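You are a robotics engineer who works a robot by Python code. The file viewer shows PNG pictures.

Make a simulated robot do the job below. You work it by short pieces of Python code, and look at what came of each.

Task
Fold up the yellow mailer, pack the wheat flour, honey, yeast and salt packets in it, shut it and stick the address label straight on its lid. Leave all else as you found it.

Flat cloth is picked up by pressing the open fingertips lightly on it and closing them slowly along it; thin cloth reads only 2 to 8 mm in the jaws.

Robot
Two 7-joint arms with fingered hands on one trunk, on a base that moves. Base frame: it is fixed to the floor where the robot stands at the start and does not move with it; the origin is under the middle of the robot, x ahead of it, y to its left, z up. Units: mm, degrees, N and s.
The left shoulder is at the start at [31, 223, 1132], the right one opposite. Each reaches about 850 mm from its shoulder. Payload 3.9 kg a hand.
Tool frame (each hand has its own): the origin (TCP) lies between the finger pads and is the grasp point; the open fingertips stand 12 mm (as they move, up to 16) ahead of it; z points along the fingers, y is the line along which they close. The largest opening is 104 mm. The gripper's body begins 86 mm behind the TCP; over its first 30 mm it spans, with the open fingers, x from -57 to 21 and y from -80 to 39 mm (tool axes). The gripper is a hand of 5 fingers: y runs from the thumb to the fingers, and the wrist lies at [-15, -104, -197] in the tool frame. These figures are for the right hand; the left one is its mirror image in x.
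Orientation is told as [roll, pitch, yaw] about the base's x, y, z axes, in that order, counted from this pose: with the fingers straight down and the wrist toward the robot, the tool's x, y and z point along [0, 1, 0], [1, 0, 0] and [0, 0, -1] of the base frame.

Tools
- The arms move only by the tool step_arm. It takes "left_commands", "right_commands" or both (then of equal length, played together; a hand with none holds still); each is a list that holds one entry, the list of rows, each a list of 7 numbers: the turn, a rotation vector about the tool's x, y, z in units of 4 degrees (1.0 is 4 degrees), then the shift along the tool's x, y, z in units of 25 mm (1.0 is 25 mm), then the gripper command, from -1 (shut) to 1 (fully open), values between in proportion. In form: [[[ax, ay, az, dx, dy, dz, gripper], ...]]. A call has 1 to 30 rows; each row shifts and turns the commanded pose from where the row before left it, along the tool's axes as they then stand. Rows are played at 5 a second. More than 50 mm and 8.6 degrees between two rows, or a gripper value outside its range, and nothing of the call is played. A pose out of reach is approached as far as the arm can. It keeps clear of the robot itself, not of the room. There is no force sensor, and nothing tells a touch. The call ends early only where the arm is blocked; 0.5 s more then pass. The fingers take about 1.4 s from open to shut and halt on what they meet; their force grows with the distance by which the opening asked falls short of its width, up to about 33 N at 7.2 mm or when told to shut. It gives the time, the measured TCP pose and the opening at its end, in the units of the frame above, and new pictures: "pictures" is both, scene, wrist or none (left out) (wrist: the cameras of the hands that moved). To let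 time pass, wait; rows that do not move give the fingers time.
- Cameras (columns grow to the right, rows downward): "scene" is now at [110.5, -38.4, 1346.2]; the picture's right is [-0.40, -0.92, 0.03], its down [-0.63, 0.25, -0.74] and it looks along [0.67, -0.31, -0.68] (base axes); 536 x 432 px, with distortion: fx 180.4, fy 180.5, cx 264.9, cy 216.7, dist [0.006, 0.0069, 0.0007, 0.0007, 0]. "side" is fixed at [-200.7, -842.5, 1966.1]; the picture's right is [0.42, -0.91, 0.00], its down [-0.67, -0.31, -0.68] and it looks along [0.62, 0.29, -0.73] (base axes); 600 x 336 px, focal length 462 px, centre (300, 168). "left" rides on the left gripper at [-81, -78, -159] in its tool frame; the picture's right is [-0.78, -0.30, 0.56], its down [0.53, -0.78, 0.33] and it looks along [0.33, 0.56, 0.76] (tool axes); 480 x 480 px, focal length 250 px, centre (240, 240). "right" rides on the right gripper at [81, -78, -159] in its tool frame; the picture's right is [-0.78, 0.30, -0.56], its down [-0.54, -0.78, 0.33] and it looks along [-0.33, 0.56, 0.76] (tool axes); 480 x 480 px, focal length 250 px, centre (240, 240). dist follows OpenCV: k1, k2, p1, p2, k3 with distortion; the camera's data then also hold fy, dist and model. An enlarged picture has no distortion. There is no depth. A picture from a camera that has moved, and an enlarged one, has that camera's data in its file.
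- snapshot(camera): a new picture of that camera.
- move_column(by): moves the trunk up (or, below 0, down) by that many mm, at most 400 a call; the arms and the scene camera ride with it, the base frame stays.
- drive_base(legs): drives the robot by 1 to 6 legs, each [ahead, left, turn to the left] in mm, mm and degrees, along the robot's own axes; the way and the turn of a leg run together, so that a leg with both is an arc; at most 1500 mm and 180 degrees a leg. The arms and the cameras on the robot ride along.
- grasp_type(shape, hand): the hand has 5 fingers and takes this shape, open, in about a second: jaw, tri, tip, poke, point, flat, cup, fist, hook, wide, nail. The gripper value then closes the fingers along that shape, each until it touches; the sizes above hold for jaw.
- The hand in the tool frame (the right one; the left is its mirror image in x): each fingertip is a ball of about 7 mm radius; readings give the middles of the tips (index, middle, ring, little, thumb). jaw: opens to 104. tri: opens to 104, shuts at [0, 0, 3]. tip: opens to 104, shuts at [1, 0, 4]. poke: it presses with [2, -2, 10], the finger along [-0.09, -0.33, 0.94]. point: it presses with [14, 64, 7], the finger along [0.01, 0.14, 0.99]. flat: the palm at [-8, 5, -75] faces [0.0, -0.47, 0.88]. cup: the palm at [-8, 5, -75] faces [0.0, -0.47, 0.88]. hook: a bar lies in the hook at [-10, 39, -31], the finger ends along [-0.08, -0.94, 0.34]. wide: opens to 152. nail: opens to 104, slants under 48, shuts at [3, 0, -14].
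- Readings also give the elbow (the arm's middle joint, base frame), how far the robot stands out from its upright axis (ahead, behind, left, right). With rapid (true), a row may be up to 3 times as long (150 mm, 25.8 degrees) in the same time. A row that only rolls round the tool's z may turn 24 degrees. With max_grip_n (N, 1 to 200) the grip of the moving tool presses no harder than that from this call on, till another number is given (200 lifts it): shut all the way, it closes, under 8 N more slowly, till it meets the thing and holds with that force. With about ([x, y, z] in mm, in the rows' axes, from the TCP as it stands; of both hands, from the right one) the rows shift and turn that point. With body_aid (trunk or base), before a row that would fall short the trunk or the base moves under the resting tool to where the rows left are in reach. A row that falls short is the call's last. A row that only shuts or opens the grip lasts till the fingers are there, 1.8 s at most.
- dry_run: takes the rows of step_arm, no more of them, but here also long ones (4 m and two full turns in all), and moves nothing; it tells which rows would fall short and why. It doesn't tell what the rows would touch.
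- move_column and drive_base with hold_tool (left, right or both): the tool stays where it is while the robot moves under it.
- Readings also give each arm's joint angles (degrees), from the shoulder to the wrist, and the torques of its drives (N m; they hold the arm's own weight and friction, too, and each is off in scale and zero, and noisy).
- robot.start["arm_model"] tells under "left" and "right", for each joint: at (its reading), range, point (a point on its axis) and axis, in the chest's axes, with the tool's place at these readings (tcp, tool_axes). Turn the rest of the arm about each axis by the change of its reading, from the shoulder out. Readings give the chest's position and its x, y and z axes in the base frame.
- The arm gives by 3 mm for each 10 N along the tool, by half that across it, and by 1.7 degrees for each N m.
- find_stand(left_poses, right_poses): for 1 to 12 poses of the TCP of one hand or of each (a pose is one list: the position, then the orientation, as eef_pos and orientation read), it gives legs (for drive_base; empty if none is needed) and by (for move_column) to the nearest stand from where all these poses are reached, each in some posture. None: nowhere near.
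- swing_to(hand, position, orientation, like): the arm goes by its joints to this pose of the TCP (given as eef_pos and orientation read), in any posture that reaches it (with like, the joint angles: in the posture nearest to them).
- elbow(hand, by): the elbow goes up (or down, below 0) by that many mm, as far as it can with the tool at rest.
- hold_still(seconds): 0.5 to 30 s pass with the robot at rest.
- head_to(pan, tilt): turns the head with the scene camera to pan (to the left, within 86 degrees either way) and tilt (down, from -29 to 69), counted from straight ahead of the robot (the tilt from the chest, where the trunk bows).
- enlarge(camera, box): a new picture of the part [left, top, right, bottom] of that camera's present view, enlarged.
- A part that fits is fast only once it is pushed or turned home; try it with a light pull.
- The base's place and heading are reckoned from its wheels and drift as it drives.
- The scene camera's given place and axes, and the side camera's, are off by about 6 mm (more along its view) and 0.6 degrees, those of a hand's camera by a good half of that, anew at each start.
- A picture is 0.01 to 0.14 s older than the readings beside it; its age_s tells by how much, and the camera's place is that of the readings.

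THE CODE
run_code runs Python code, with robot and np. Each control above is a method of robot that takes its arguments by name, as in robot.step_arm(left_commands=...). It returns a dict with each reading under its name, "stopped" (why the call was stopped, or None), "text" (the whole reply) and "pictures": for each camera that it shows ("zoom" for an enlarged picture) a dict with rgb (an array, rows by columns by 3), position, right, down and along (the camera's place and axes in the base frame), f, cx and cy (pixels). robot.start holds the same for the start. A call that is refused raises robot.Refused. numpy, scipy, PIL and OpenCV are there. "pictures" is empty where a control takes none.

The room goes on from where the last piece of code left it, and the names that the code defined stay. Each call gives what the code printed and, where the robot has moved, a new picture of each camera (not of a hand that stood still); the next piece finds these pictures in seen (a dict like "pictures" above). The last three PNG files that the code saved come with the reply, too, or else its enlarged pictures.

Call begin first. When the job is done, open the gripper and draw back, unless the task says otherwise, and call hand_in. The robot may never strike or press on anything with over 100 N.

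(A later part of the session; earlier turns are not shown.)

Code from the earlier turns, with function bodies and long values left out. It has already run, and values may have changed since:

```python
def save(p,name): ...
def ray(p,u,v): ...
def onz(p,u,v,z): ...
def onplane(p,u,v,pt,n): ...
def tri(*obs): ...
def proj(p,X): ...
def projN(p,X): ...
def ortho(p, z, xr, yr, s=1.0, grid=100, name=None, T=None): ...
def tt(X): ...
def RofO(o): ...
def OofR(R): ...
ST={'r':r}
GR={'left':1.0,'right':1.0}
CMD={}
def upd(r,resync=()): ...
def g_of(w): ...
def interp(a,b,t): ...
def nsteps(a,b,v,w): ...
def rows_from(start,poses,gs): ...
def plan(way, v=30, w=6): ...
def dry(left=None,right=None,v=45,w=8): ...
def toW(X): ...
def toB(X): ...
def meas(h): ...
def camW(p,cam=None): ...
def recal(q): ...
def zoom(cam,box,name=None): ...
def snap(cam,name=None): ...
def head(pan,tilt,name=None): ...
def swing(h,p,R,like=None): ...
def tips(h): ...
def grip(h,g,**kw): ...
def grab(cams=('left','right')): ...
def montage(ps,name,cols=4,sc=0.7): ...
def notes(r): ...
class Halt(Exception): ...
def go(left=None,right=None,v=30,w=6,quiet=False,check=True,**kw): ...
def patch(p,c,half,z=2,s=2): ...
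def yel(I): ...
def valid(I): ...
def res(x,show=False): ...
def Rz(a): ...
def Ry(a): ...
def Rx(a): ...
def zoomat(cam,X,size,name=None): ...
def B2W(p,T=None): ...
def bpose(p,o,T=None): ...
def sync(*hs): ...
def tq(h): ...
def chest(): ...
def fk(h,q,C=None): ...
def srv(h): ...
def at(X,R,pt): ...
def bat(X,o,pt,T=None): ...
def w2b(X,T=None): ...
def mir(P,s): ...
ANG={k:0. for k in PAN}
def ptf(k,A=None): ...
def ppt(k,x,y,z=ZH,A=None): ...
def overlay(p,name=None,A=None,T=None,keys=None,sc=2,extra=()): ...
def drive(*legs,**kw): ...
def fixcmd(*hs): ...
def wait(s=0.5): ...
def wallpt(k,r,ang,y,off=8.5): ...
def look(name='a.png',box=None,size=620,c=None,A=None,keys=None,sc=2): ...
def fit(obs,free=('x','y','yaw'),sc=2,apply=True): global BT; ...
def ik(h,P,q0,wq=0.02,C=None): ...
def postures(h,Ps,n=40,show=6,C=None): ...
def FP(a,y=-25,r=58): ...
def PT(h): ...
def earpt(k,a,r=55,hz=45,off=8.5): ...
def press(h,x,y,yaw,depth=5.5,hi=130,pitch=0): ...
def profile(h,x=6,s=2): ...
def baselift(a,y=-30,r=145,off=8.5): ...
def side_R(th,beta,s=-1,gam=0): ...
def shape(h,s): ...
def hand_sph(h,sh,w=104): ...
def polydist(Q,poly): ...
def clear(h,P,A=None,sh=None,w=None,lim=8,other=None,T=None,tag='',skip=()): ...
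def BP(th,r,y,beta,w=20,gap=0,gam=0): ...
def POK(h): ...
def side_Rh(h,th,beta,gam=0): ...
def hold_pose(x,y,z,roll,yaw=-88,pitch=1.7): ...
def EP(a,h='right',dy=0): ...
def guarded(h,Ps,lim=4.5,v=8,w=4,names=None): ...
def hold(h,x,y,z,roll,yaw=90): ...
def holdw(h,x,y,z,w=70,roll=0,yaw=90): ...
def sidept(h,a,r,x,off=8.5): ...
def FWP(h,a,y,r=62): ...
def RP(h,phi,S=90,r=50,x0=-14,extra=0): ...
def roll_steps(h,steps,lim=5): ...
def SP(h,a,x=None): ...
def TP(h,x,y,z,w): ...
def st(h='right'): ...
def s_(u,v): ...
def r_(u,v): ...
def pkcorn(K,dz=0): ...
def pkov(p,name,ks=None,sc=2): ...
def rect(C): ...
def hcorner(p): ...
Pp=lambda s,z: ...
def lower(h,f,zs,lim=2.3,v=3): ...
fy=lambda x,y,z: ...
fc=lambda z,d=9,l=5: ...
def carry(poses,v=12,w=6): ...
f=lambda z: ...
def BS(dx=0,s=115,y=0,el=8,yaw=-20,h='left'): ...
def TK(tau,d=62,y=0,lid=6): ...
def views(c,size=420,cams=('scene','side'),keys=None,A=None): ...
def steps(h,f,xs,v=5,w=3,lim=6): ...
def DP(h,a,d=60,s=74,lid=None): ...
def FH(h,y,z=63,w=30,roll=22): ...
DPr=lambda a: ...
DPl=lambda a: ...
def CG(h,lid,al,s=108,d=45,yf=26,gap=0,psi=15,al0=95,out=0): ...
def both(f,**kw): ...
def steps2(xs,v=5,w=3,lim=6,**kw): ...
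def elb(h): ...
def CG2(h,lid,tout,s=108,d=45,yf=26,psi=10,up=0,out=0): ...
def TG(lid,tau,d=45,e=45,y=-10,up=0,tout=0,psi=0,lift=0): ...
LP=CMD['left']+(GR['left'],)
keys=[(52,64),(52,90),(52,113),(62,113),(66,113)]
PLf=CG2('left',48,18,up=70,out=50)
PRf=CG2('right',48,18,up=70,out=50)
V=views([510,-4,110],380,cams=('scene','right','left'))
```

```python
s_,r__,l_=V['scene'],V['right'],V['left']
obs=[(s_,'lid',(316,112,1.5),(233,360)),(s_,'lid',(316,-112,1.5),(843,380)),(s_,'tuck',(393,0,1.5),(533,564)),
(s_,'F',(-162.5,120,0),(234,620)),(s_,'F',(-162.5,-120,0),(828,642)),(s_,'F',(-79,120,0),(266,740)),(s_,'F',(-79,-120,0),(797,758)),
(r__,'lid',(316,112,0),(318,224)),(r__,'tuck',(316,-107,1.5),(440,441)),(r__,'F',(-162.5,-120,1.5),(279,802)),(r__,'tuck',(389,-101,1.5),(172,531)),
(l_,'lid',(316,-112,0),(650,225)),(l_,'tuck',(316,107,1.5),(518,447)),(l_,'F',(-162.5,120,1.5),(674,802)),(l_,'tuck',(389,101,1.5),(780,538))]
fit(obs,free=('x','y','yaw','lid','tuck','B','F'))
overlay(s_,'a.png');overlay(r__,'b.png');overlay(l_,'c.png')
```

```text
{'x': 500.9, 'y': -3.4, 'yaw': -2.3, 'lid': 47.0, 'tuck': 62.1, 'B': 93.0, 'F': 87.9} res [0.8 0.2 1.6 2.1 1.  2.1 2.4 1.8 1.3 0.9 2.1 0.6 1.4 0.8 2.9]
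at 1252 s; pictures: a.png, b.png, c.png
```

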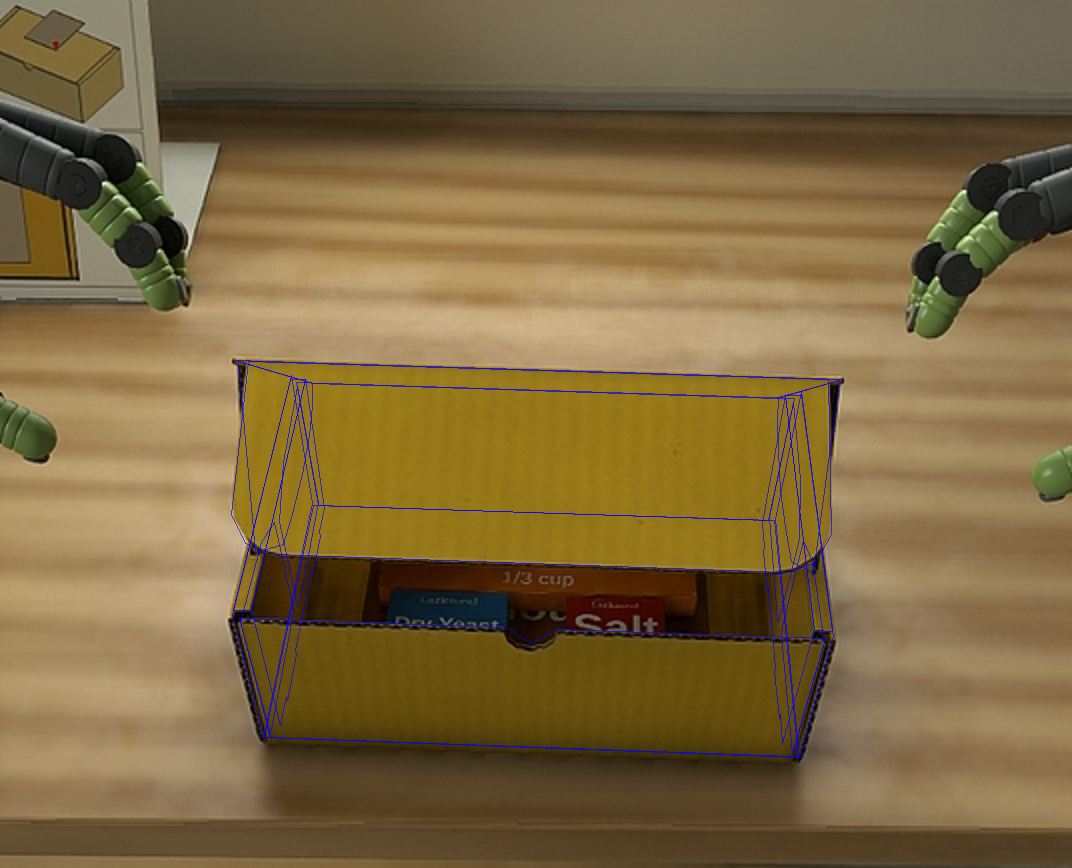

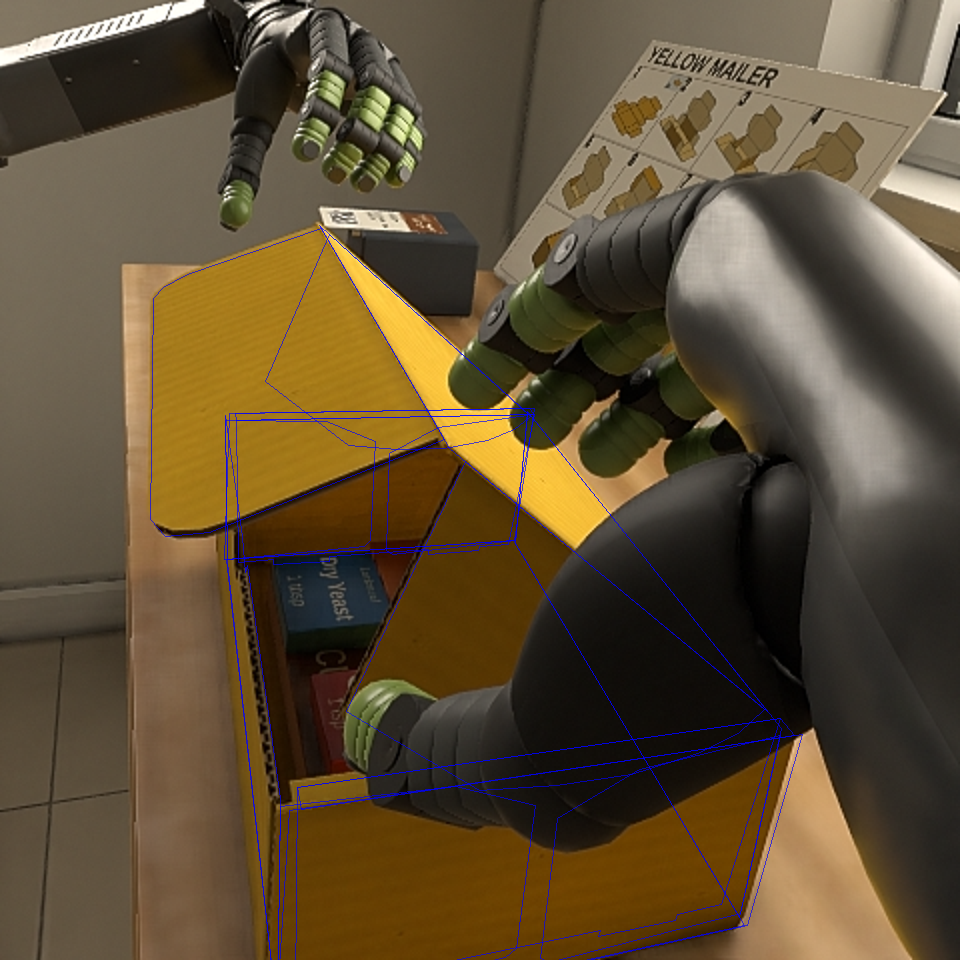

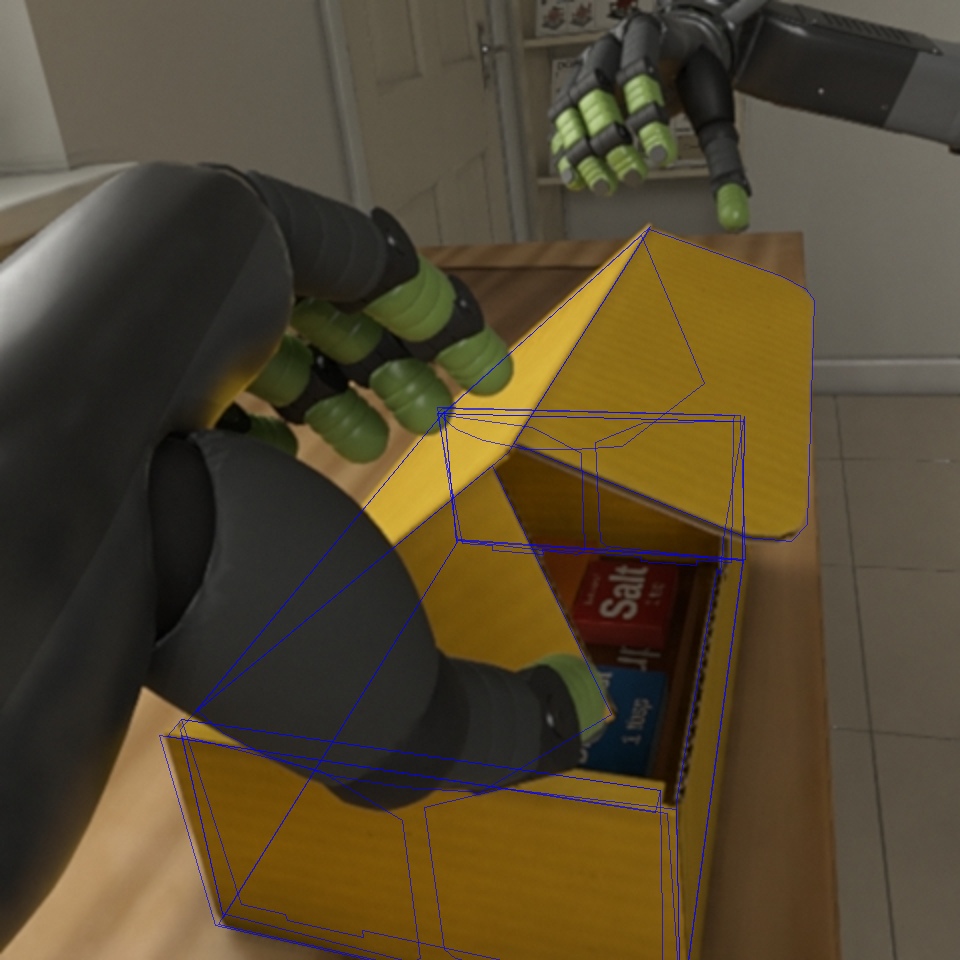

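```python
def BK(yf=80,z=55,a=28,psi=25,gap=1.5,dz=0,dy=0):
    yv=np.array([np.cos(np.radians(a)),-np.sin(np.radians(a)),0]); xv=np.array([0,0,-1.]); zv=np.cross(xv,yv)
    R=np.c_[xv,yv,zv]@Ry(psi)
    f=ppt('B',79+z,yf,-7-gap,{**ANG,'B':91})+[0,dy,dz]
    return bat(f,R,[2.5,59,3.5])+(1.0,)
for psi in (-25,25):
    P=BK(psi=psi); print(psi,P[0],OofR(P[1]),'wrist',P[0]+P[1]@[15,-104,-197]); clear('left',P,lim=12)
```

```text
-25 [543.3 106.4  57.5] [-115.     0.   -30.3] wrist [540.4 307.5 -39.4]
 {'wrist/table': -48.0, 'flangetip/table': -37.0, 'flange/table': -34.7, 'palmtip/table': -18.0, 'palm/table': -16.7, 'ring/table': -10.0, 'lit/table': -10.0, 'brk/table': -8.5, 'lit/base': -0.7}
25 [542.2 104.5  60.4] [-65.    0.  -30.3] wrist [545.8 316.6 130.1]
 {'idxtip/B': 2.2, 'thtip/SL': 2.3, 'idx/SL': 3.6, 'idx/B': 4.6, 'midtip/B': 5.2, 'thtip/FL': 5.8, 'idx/IL': 6.2, 'idx/PL': 6.3, 'idx/lid': 8.3}
at 1252 s; pictures: none, as the robot has not moved
```

```python
kb=dict(yf=86,z=50,a=28,psi=28)
P=BK(**kb); clear('left',P,lim=12); print(P[0],OofR(P[1]))
Lway=[BK(**kb,gap=12,dy=70,dz=90),BK(**kb,gap=12,dy=50,dz=15),BK(**kb,gap=12,dy=5),BK(**kb)]
for P in Lway: clear('left',P,lim=10)
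dry(left=Lway)
Q=postures('left',[P[:2] for P in Lway],n=25,show=3); print(ST['r']['left_joint angles'])
keys=[(47,62),(50,90),(52,113),(62,113),(66,113)]
S=[TG(l,t,y=15) for l,t in keys]
Q=postures('right',[P[:2] for P,A in S],n=30,show=5); print(ST['r']['right_joint angles'])
mid=bat([-60,-90,235],[15,-15,20],[0,0,0])
dry(right=[mid,TG(47,62,y=15,up=8,tout=8,lift=45)[0]]+[P for P,A in S])
for P,A in S: clear('right',P,A,other=Lway[-1],lim=15,skip=('lid','tuck'))
```

```text
{'idxtip/B': 1.8, 'idx/SL': 2.8, 'idx/B': 4.1, 'midtip/B': 5.2, 'idx/IL': 5.4, 'idx/PL': 6.0, 'idx/BL': 7.3, 'thtip/SL': 8.1, 'idx/lid': 9.5}
[542.4 110.4  55.5] [-62.    0.  -30.3]
 {}
 {}
 {}
 {'idxtip/B': 1.8, 'idx/SL': 2.8, 'idx/B': 4.1, 'midtip/B': 5.2, 'idx/IL': 5.4, 'idx/PL': 6.0, 'idx/BL': 7.3, 'thtip/SL': 8.1, 'idx/lid': 9.5}
every row is in reach
left fingertips at the last pose, as now bent (base frame): [[529.0, -534.0, 909.0], [535.0, -529.0, 894.0], [544.0, -522.0, 882.0], [559.0, -512.0, 874.0], [485.0, -477.0, 905.0]]
mg 29 [ 73.  27. -35.  38. 110. -86.  -6.] [ 62.  23. -36.  46. 108. -75.  -8.] elbow [257. 365. 191.]
mg 26 [ 72.  25. -27.  39. 102. -89.  -5.] [ 60.  20. -28.  46. 101. -79.  -7.] elbow [259. 356. 183.]
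mg 21 [ 70.  20. -11.  38.  87. -94.  -5.] [ 58.  15. -12.  46.  85. -85.  -7.] elbow [263. 335. 173.]
[60.4, 40.9, -34.1, 74.9, 130.8, -78.9, -34.9]
mg 22 [115.  14. -99.  90.  82. -80.  78.] [ 113.    8. -121.  117.   28.  -93.  126.] elbow [ 276. -282.  393.]
mg 15 [ 124.   12. -112.   90.  -88.   70. -101.] [ 124.   -1. -132.  117. -144.   84.  -41.] elbow [ 257. -269.  439.]
mg 14 [ 95.  13. -74.  90.  63. -99.  73.] [  90.   16.  -99.  117.   11. -101.  101.] elbow [ 296. -276.  296.]
mg 10 [  90.   11.  -66.   90.   57. -105.   69.] [  83.   17.  -92.  117.    6. -102.   94.] elbow [ 297. -266.  267.]
mg 10 [  89.   11.  -66.   90.   56. -105.   69.] [  82.   17.  -92.  117.    5. -102.   93.] elbow [ 297. -265.  265.]
[58.2, 47.5, -36.7, 81.5, 134.7, -71.9, -34.9]
every row is in reach
right fingertips at the last pose, as now bent (base frame): [[422.0, -568.0, 983.0], [416.0, -584.0, 983.0], [408.0, -599.0, 986.0], [398.0, -610.0, 997.0], [364.0, -552.0, 941.0]]
 {}
 {}
 {}
 {'thtip/F': 12.1}
 {'thtip/F': 2.1, 'th/F': 6.9}
at 1252 s; pictures: scene, side
```

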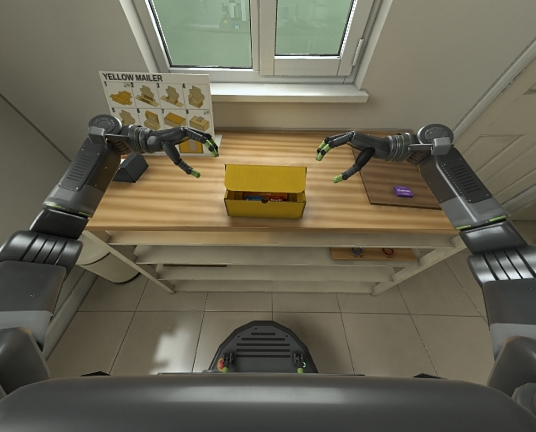

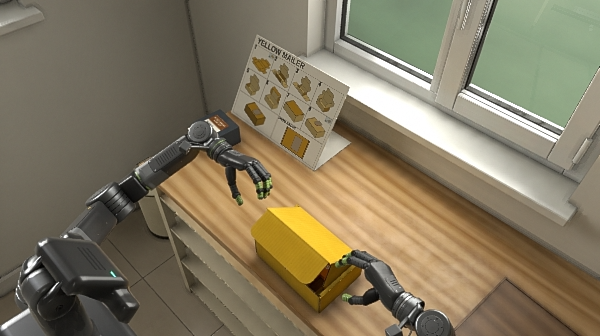

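```python
print(CMD['left'][0],CMD['right'][0])
p0=CMD['left']
go(left=[(p0[0]+[20,50,25],p0[1],GR['left']),Lway[0],Lway[1]],v=20,w=5)
go(left=Lway[2],v=10); go(left=Lway[3],v=4)
print(elb('left'))
p0=CMD['right']
go(right=[(p0[0]+[0,0,60],p0[1],GR['right']),bat([-60,-90,260],[15,-15,20],[0,0,0]),TG(47,62,y=15,up=8,tout=8,lift=45)[0]],v=20,w=5)
print(elb('right'),ST['r']['right_joint angles'])
V=views([510,-4,110],380,cams=('scene','right','left'))
```

```text
[447.5 158.9 193.6] [ 435.8 -167.3  192.5]
left at [554.7 159.9  70.7] [-61.9  -0.1 -30.2] err [-0.2  0.1 -0. ] ang 0.2 w 101.3
left at [553.7 115.5  57.4] [-61.7  -0.2 -30.3] err [0.6 0.5 1.7] ang 0.4 w 101.3
left at [543.6 110.7  55.1] [-61.7  -0.2 -30.3] err [ 1.2  0.4 -0.4] ang 0.4 w 101.3
[242.6 355.9 149.8]
right at [457.4  14.4 220.4] [ 0.   8.6 -2.4] err [ 0.6  1.1 -1.6] ang 0.4 w 78.6
[ 287.1 -271.9  339.6] [102.8, 12.2, -74.3, 85.7, 69.3, -100.2, 71.1]
at 1265 s; pictures: scene, right, left, side, a.png, b.png, c.png
```

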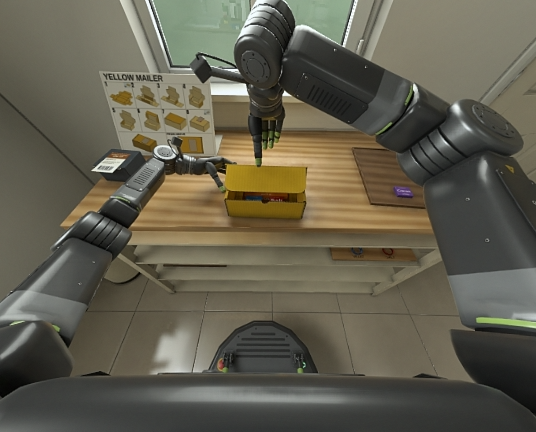

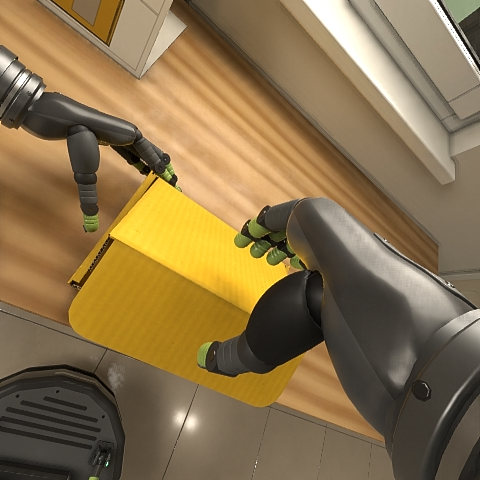

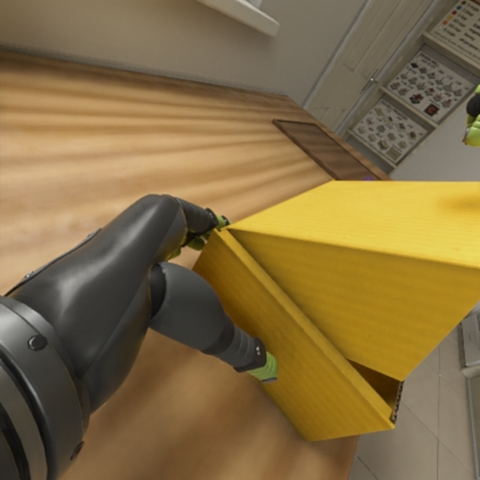

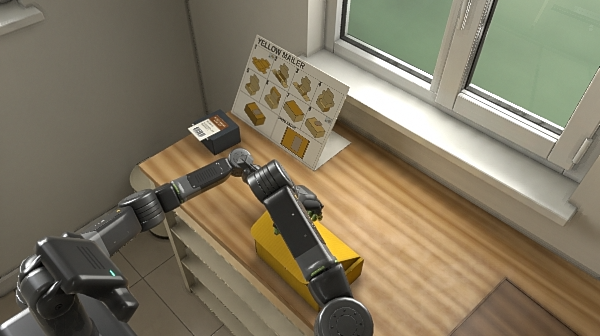

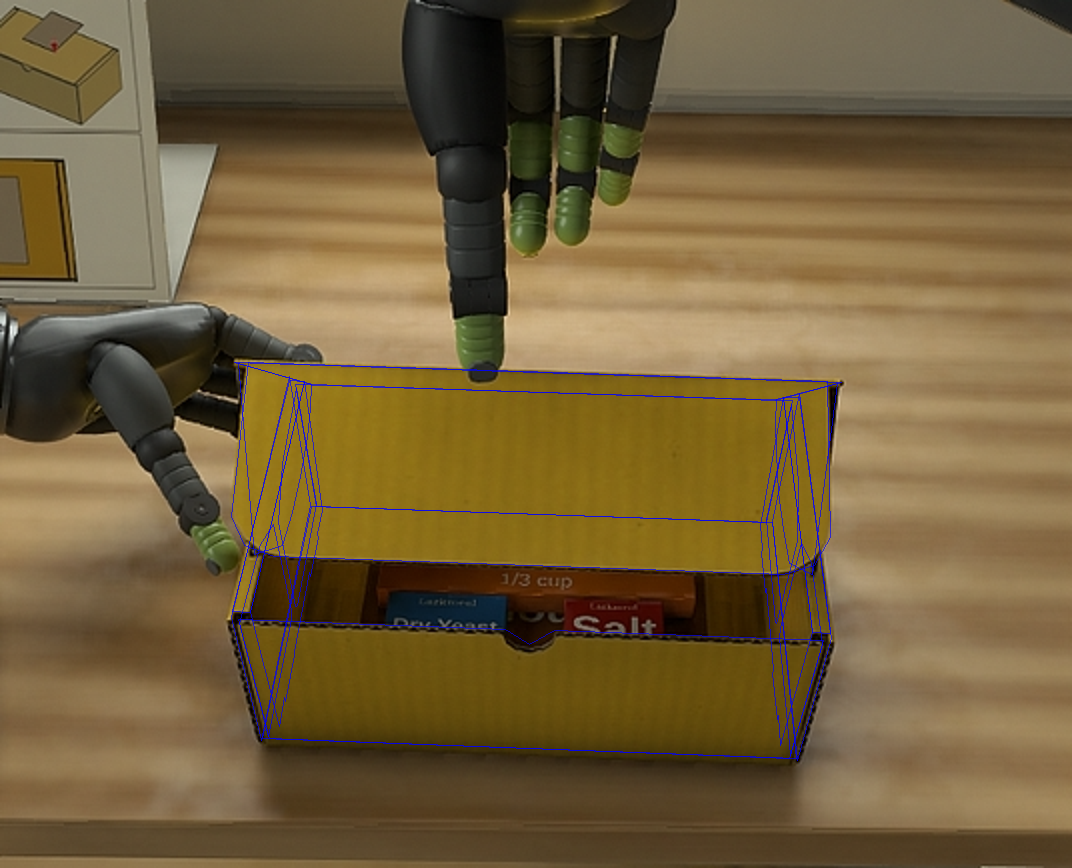

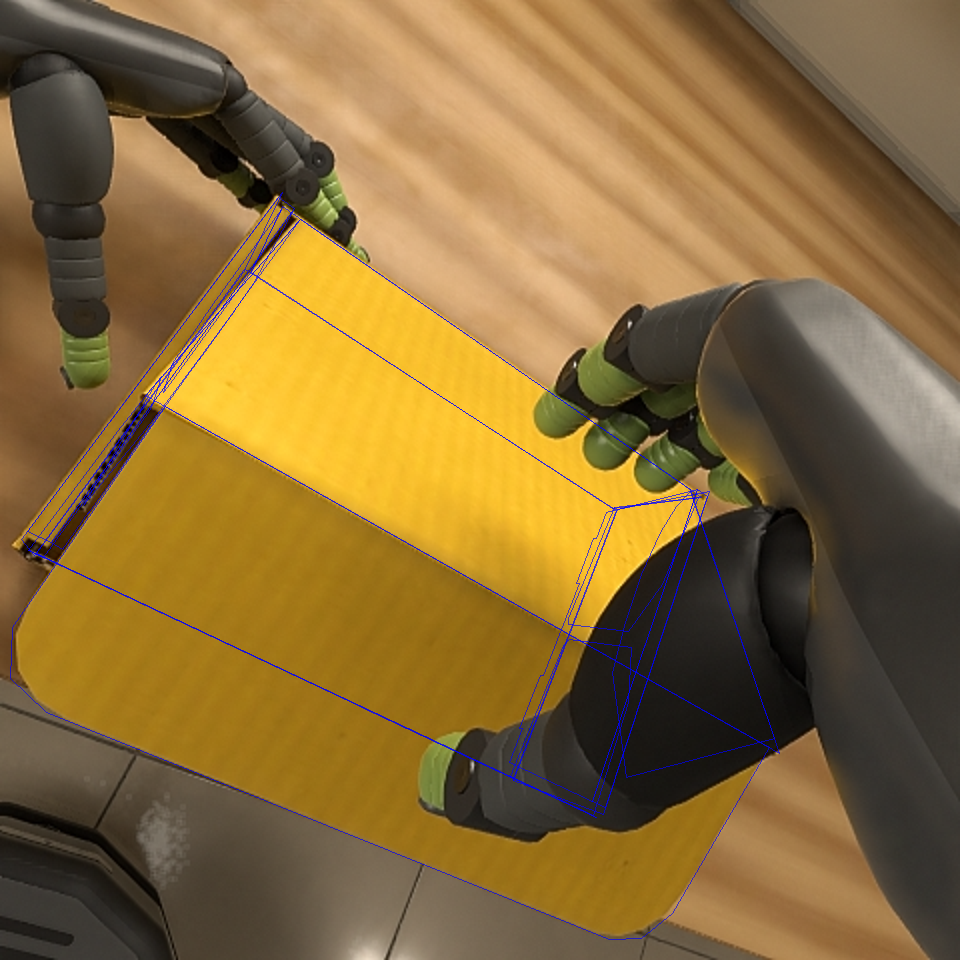

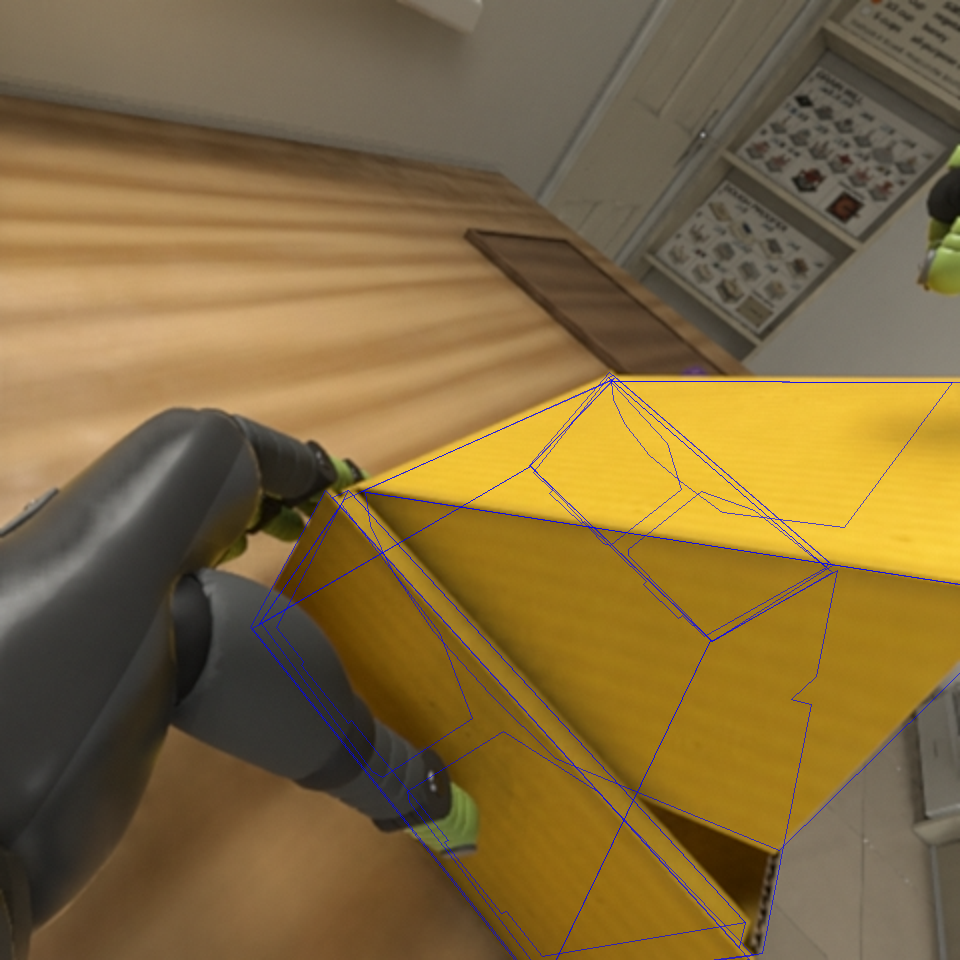

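```python
TGk=dict(y=15,d=48)
go(right=TG(47,62,up=8,tout=8,**TGk)[0],v=10)
f=lambda x: TG(*x,**TGk)
steps('right',f,[(47,62),(47.5,70),(48,78),(48,86),(48,95)],v=4,w=2.5)
V=views([480,-4,110],380,cams=('scene','right','left'))
```

```text
right at [455.5  13.8 175.8] [-0.1  7.8 -2.5] err [ 0.2  0.3 -0.7] ang 0.3 w 80.3
(47, 62) [1.6 1.5 1.2] [16.3  1.1  6.3 -0.3 -0.7  0.2  0. ] | other [1.  0.7 2.1] [18.3 -0.4  2.7  6. ]
(47.5, 70) [-0.4 -0.5  0.9] [15.8  0.4  6.6 -0.3 -0.6  0.2 -0. ] | other [1.  0.7 2. ] [18.5 -0.5  2.7  5.7]
(48, 78) [-0.9 -0.2 -0.4] [15.6  1.4  6.5 -0.8 -1.   0.1  0. ] | other [0.9 0.6 2.1] [18.6 -0.6  2.7  5.6]
(48, 86) [0.2 1.  1.8] [14.9  1.6  6.  -0.6 -1.1 -0.   0.1] | other [0.9 0.7 2.1] [18.5 -0.4  2.5  5.9]
(48, 95) [ 0.8 -0.9  2. ] [14.7  0.6  6.2 -0.6 -1.   0.   0.1] | other [1.2 0.6 2.3] [17.7  0.1  2.5  6.5]
at 1272 s; pictures: scene, right, side, a.png, b.png, c.png
```

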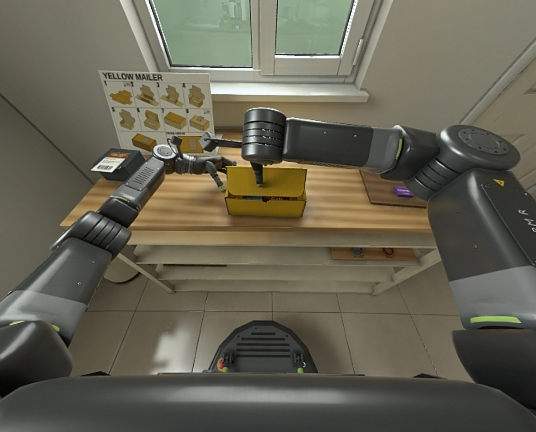

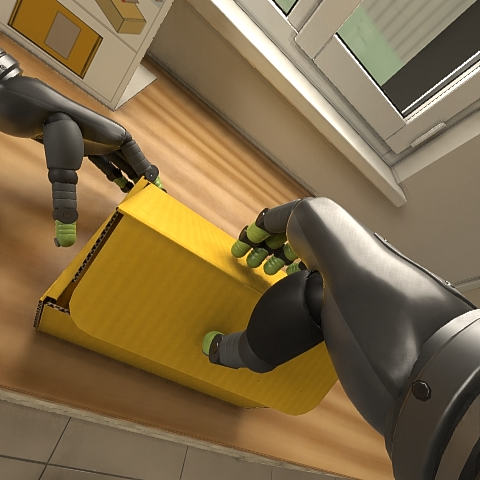

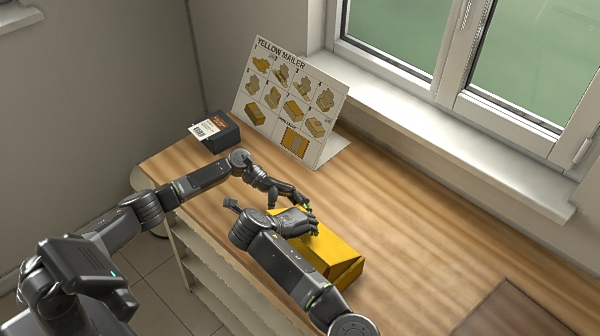

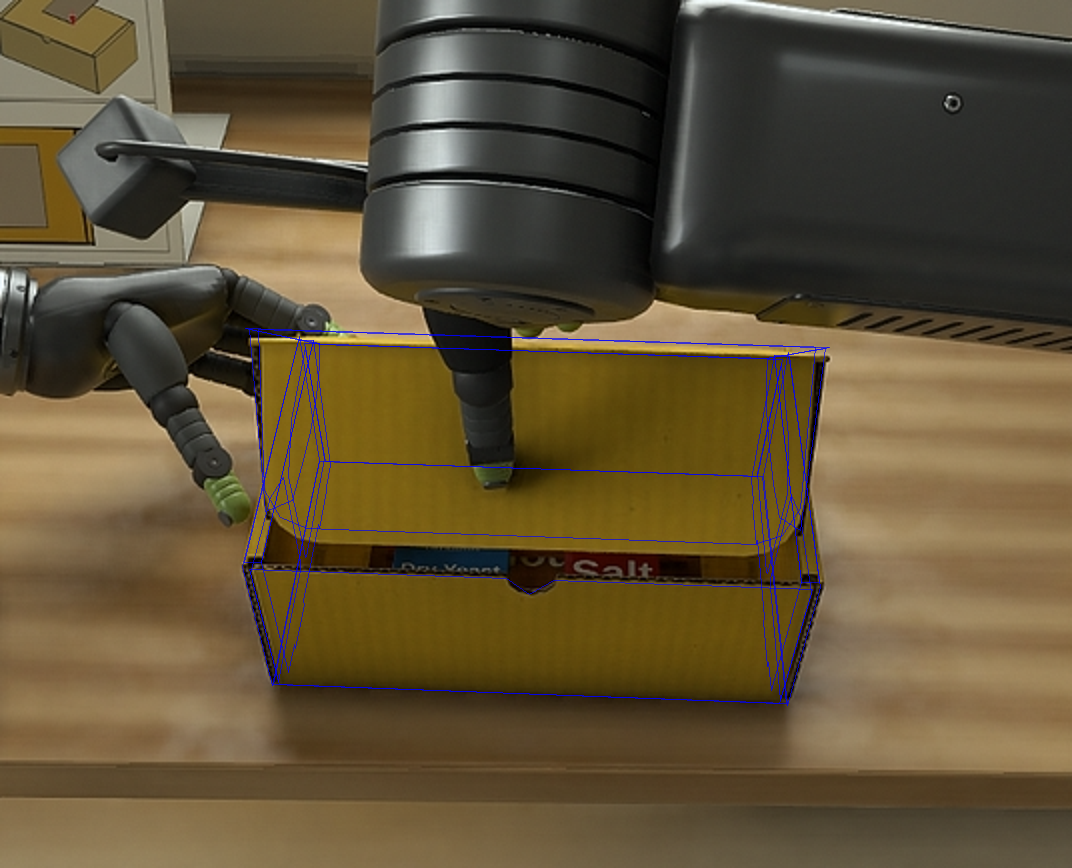

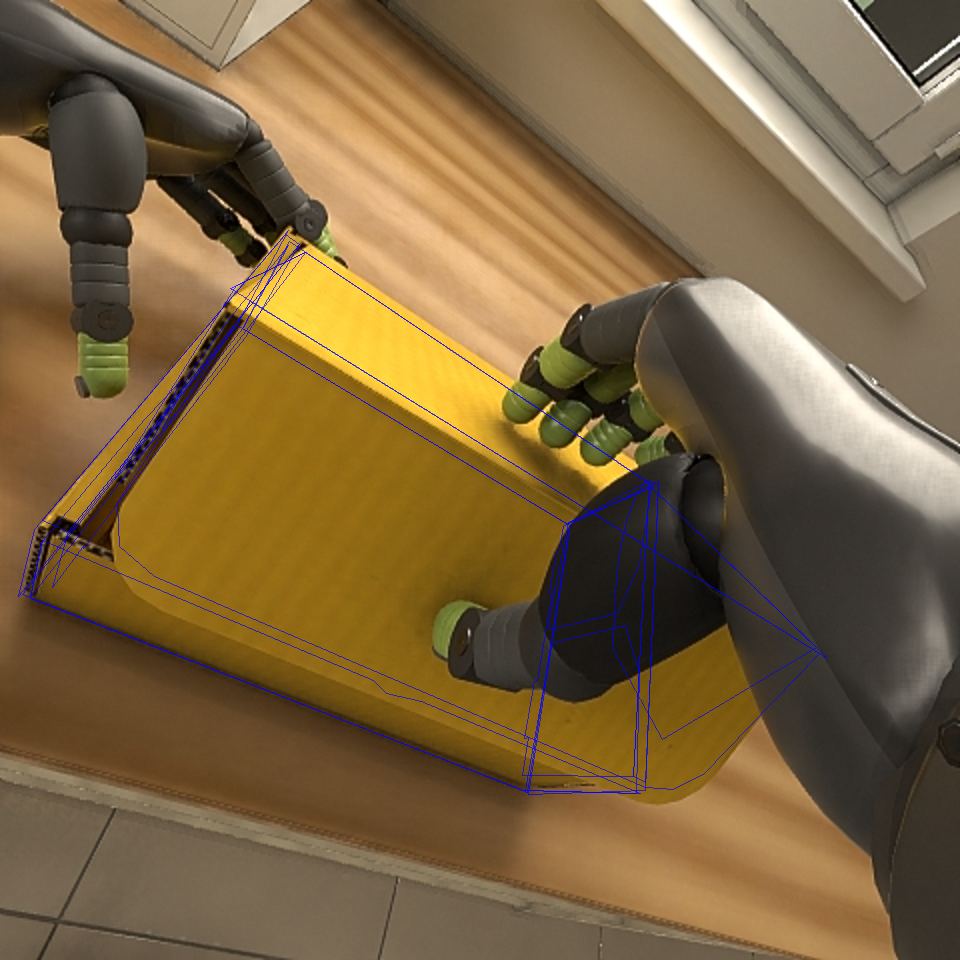

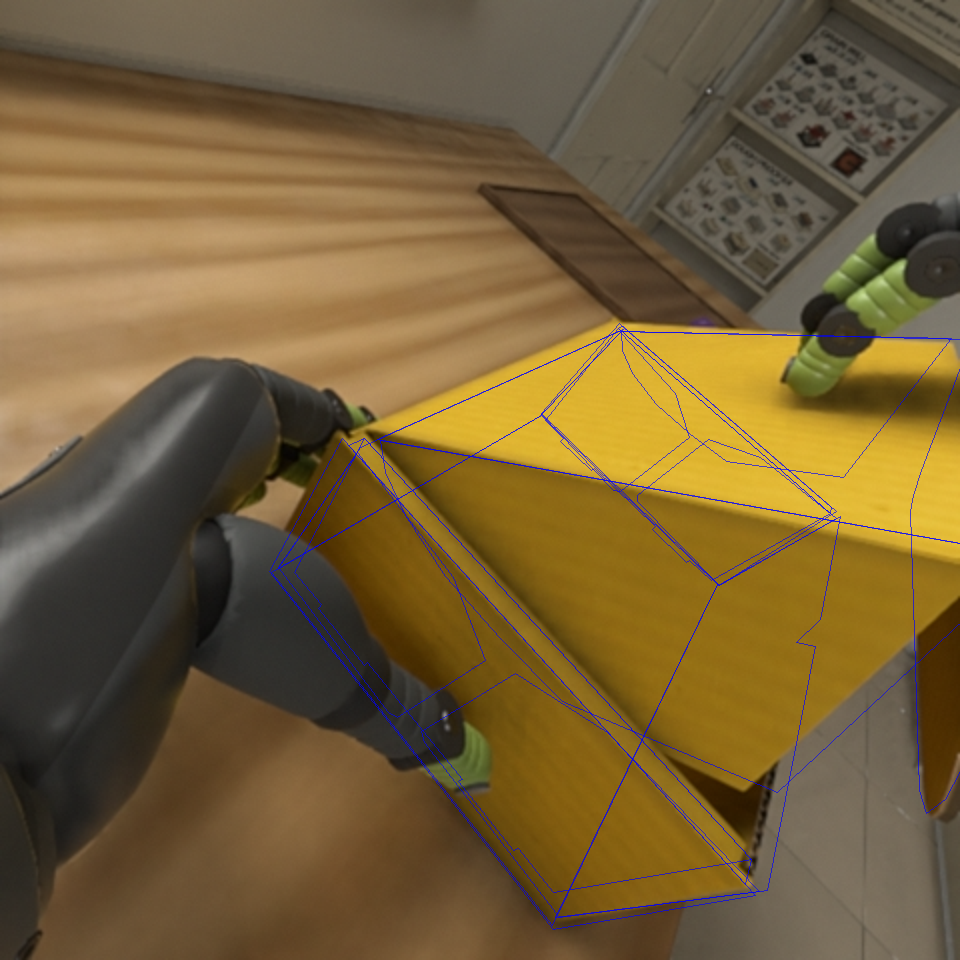

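```python
s_,r__,l_=V['scene'],V['right'],V['left']
obs=[(s_,'lid',(316,112,1.5),(249,340)),(s_,'lid',(316,-112,1.5),(829,359)),(s_,'tuck',(393,0,1.5),(533,549)),
(s_,'F',(-162.5,120,0),(247,567)),(s_,'F',(-162.5,-120,0),(818,586)),(s_,'F',(-79,120,0),(277,685)),(s_,'F',(-79,-120,0),(786,702)),
(r__,'lid',(316,112,0),(227,304)),(r__,'tuck',(389,101,1.5),(130,588)),
(l_,'DL',(282,185,0),(746,791)),(l_,'lid',(161.5,112,0),(370,433)),(l_,'tuck',(389,101,1.5),(940,820))]
fit(obs,free=('x','y','yaw','lid','tuck','B'))
print('tip',ppt('tuck',393,0,0),'F top inner',ppt('F',-162.5,50,3))
for x in [(52,105),(52,112),(52,115),(57,115),(60,115),(63,114),(66,112)]:
    P,A=TG(*x,**TGk); print(x,ppt('tuck',393,0,0,A)); clear('right',P,A,lim=12,skip=('lid','tuck'))
```

```text
{'x': 502.9, 'y': -4.5, 'yaw': -1.6, 'lid': 52.1, 'tuck': 88.1, 'B': 91.5} res [1.4 0.7 0.7 3.5 0.6 3.  1.5 0.9 6.  0.8 1.4 2.2]
tip [-96.4   0.  116.2] F top inner [-80.6  50.   85. ]
(52, 105) [-77.    0.  104.7]
 {}
(52, 112) [-68.1   0.  101.7]
 {}
(52, 115) [-64.2   0.  100.7]
 {}
(57, 115) [-65.1   0.   88.3]
 {}
(60, 115) [-65.2   0.   80.9]
 {}
(63, 114) [-66.1   0.   73.5]
 {'thtip/F': 11.8}
(66, 112) [-68.1   0.   66.1]
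 {'thtip/F': 4.0, 'th/F': 8.1}
at 1272 s; pictures: none, as the robot has not moved
```

```python
steps('right',f,[(50,97),(51,104),(52,111)],v=3,w=2)
V=views([470,-4,110],380,cams=('scene','right','left'))
```

```text
(50, 97) [-1.1  1.   1.6] [15.   1.3  6.3 -0.9 -1.1 -0.   0. ] | other [1.2 0.7 2.2] [18.3  0.1  2.6  6.5]
(51, 104) [1.3 1.2 0.9] [14.8  1.3  6.1 -0.7 -1.3  0.   0.1] | other [ 1.8  1.5 -0.4] [17.2 -0.1  2.1  7.1]
(52, 111) [-0.2  0.5  1.3] [14.3  1.3  6.  -0.9 -1.3  0.2  0.1] | other [2.1 2.2 2.2] [17.  -0.9  1.9  6.9]
at 1275 s; pictures: scene, right, side, a.png, b.png, c.png
```

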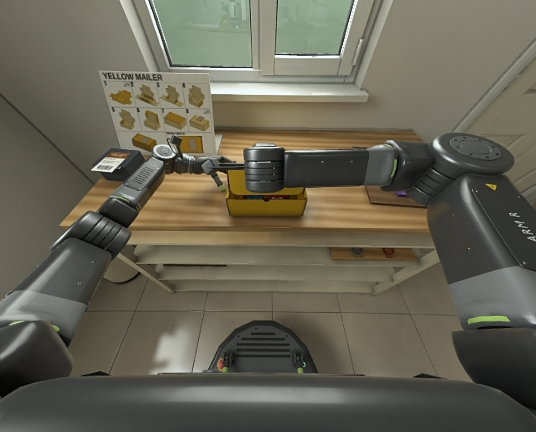

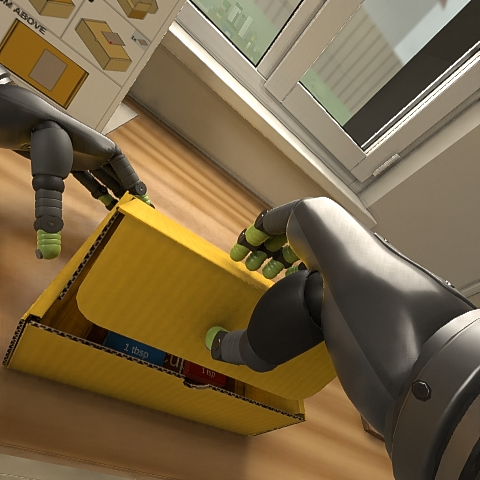

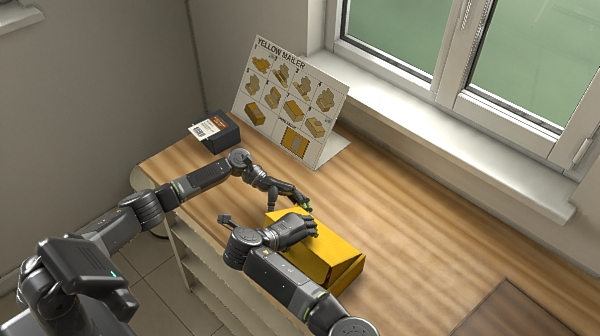

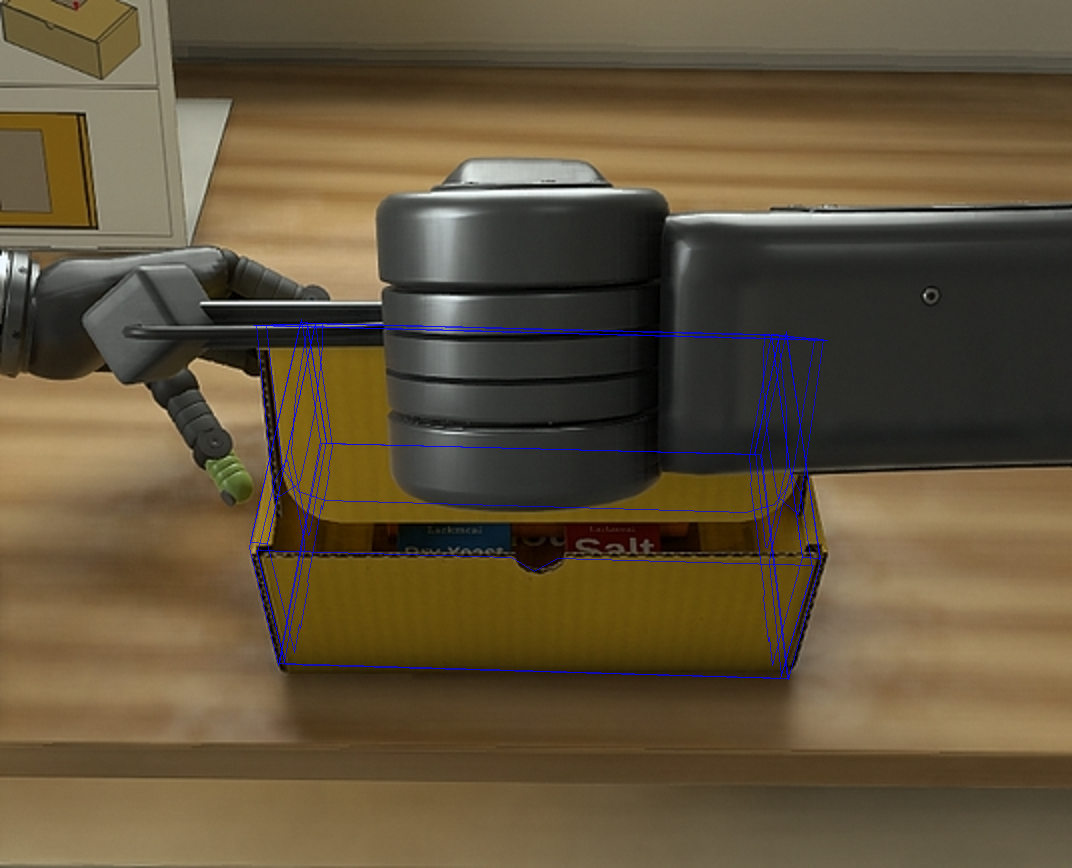

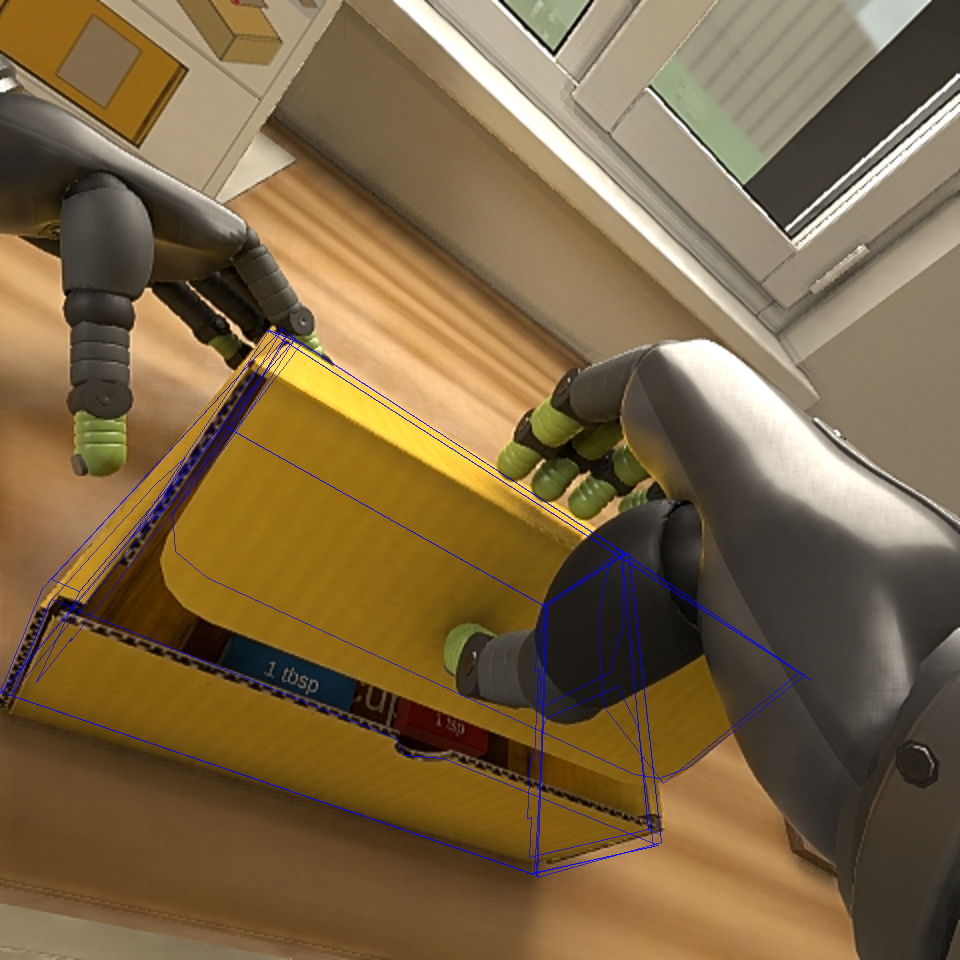

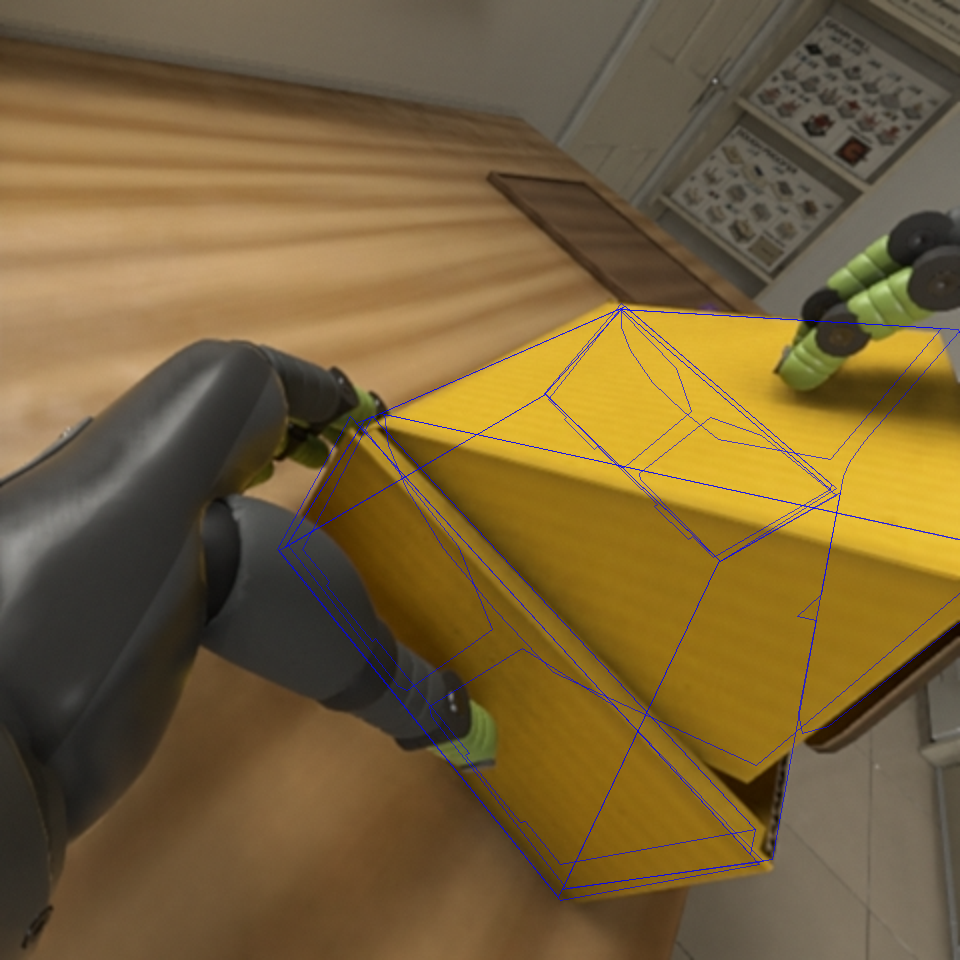

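```python
s_,r__,l_=V['scene'],V['right'],V['left']
obs=[(s_,'tuck',(393,0,1.5),(537,522)),
(s_,'F',(-162.5,120,0),(256,555)),(s_,'F',(-162.5,-120,0),(821,555)),(s_,'F',(-79,120,0),(285,670)),(s_,'F',(-79,-120,0),(791,670)),
(r__,'lid',(316,112,0),(252,365)),(r__,'tuck',(389,101,1.5),(166,587)),(r__,'F',(-162.5,120,0),(50,614)),(r__,'F',(-162.5,-120,0),(655,829)),(r__,'F',(-79,-120,0),(540,873)),
(l_,'DL',(282,185,0),(748,781)),(l_,'tuck',(389,101,1.5),(820,750)),(l_,'F',(-162.5,120,1.5),(769,855))]
fit(obs,free=('x','y','yaw','lid','tuck','B','F'))
print('tip',ppt('tuck',393,0,0),'F top inner',ppt('F',-162.5,50,3))
T=w2b(tips('right')); print(T)
R,t=ptf('tuck'); print((T[4]-t)@R); R,t=ptf('lid'); print((T[:4]-t)@R)
print(w2b(tips('left')))
overlay(r__,'a.png');overlay(l_,'b.png')
```

```text
{'x': 502.7, 'y': -4.2, 'yaw': 0.3, 'lid': 54.9, 'tuck': 107.4, 'B': 91.0, 'F': 90.3} res [1.6 2.5 1.3 2.7 3.4 2.2 1.2 1.8 2.6 2.9 0.6 2.7 1.9]
tip [-73.8   0.   97.3] F top inner [-77.  50.  85.]
[[ -4.6  21.8 155.6]
 [ -6.3   4.8 156.1]
 [ -7.9 -11.8 160.1]
 [-10.7 -26.9 171.9]
 [-69.6  15.8 131.9]]
[358.7  15.8  -5.9]
[[269.7  21.8 -11.7]
 [271.4   4.8 -11.1]
 [275.  -11.8 -13.5]
 [283.9 -26.9 -21.7]]
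[[ 83.8  84.1  59.8]
 [ 95.   88.4  46.6]
 [100.6  97.8  34. ]
 [108.4 120.2  29.2]
 [ -9.4 145.7  56.8]]
at 1275 s; pictures: a.png, b.png
```

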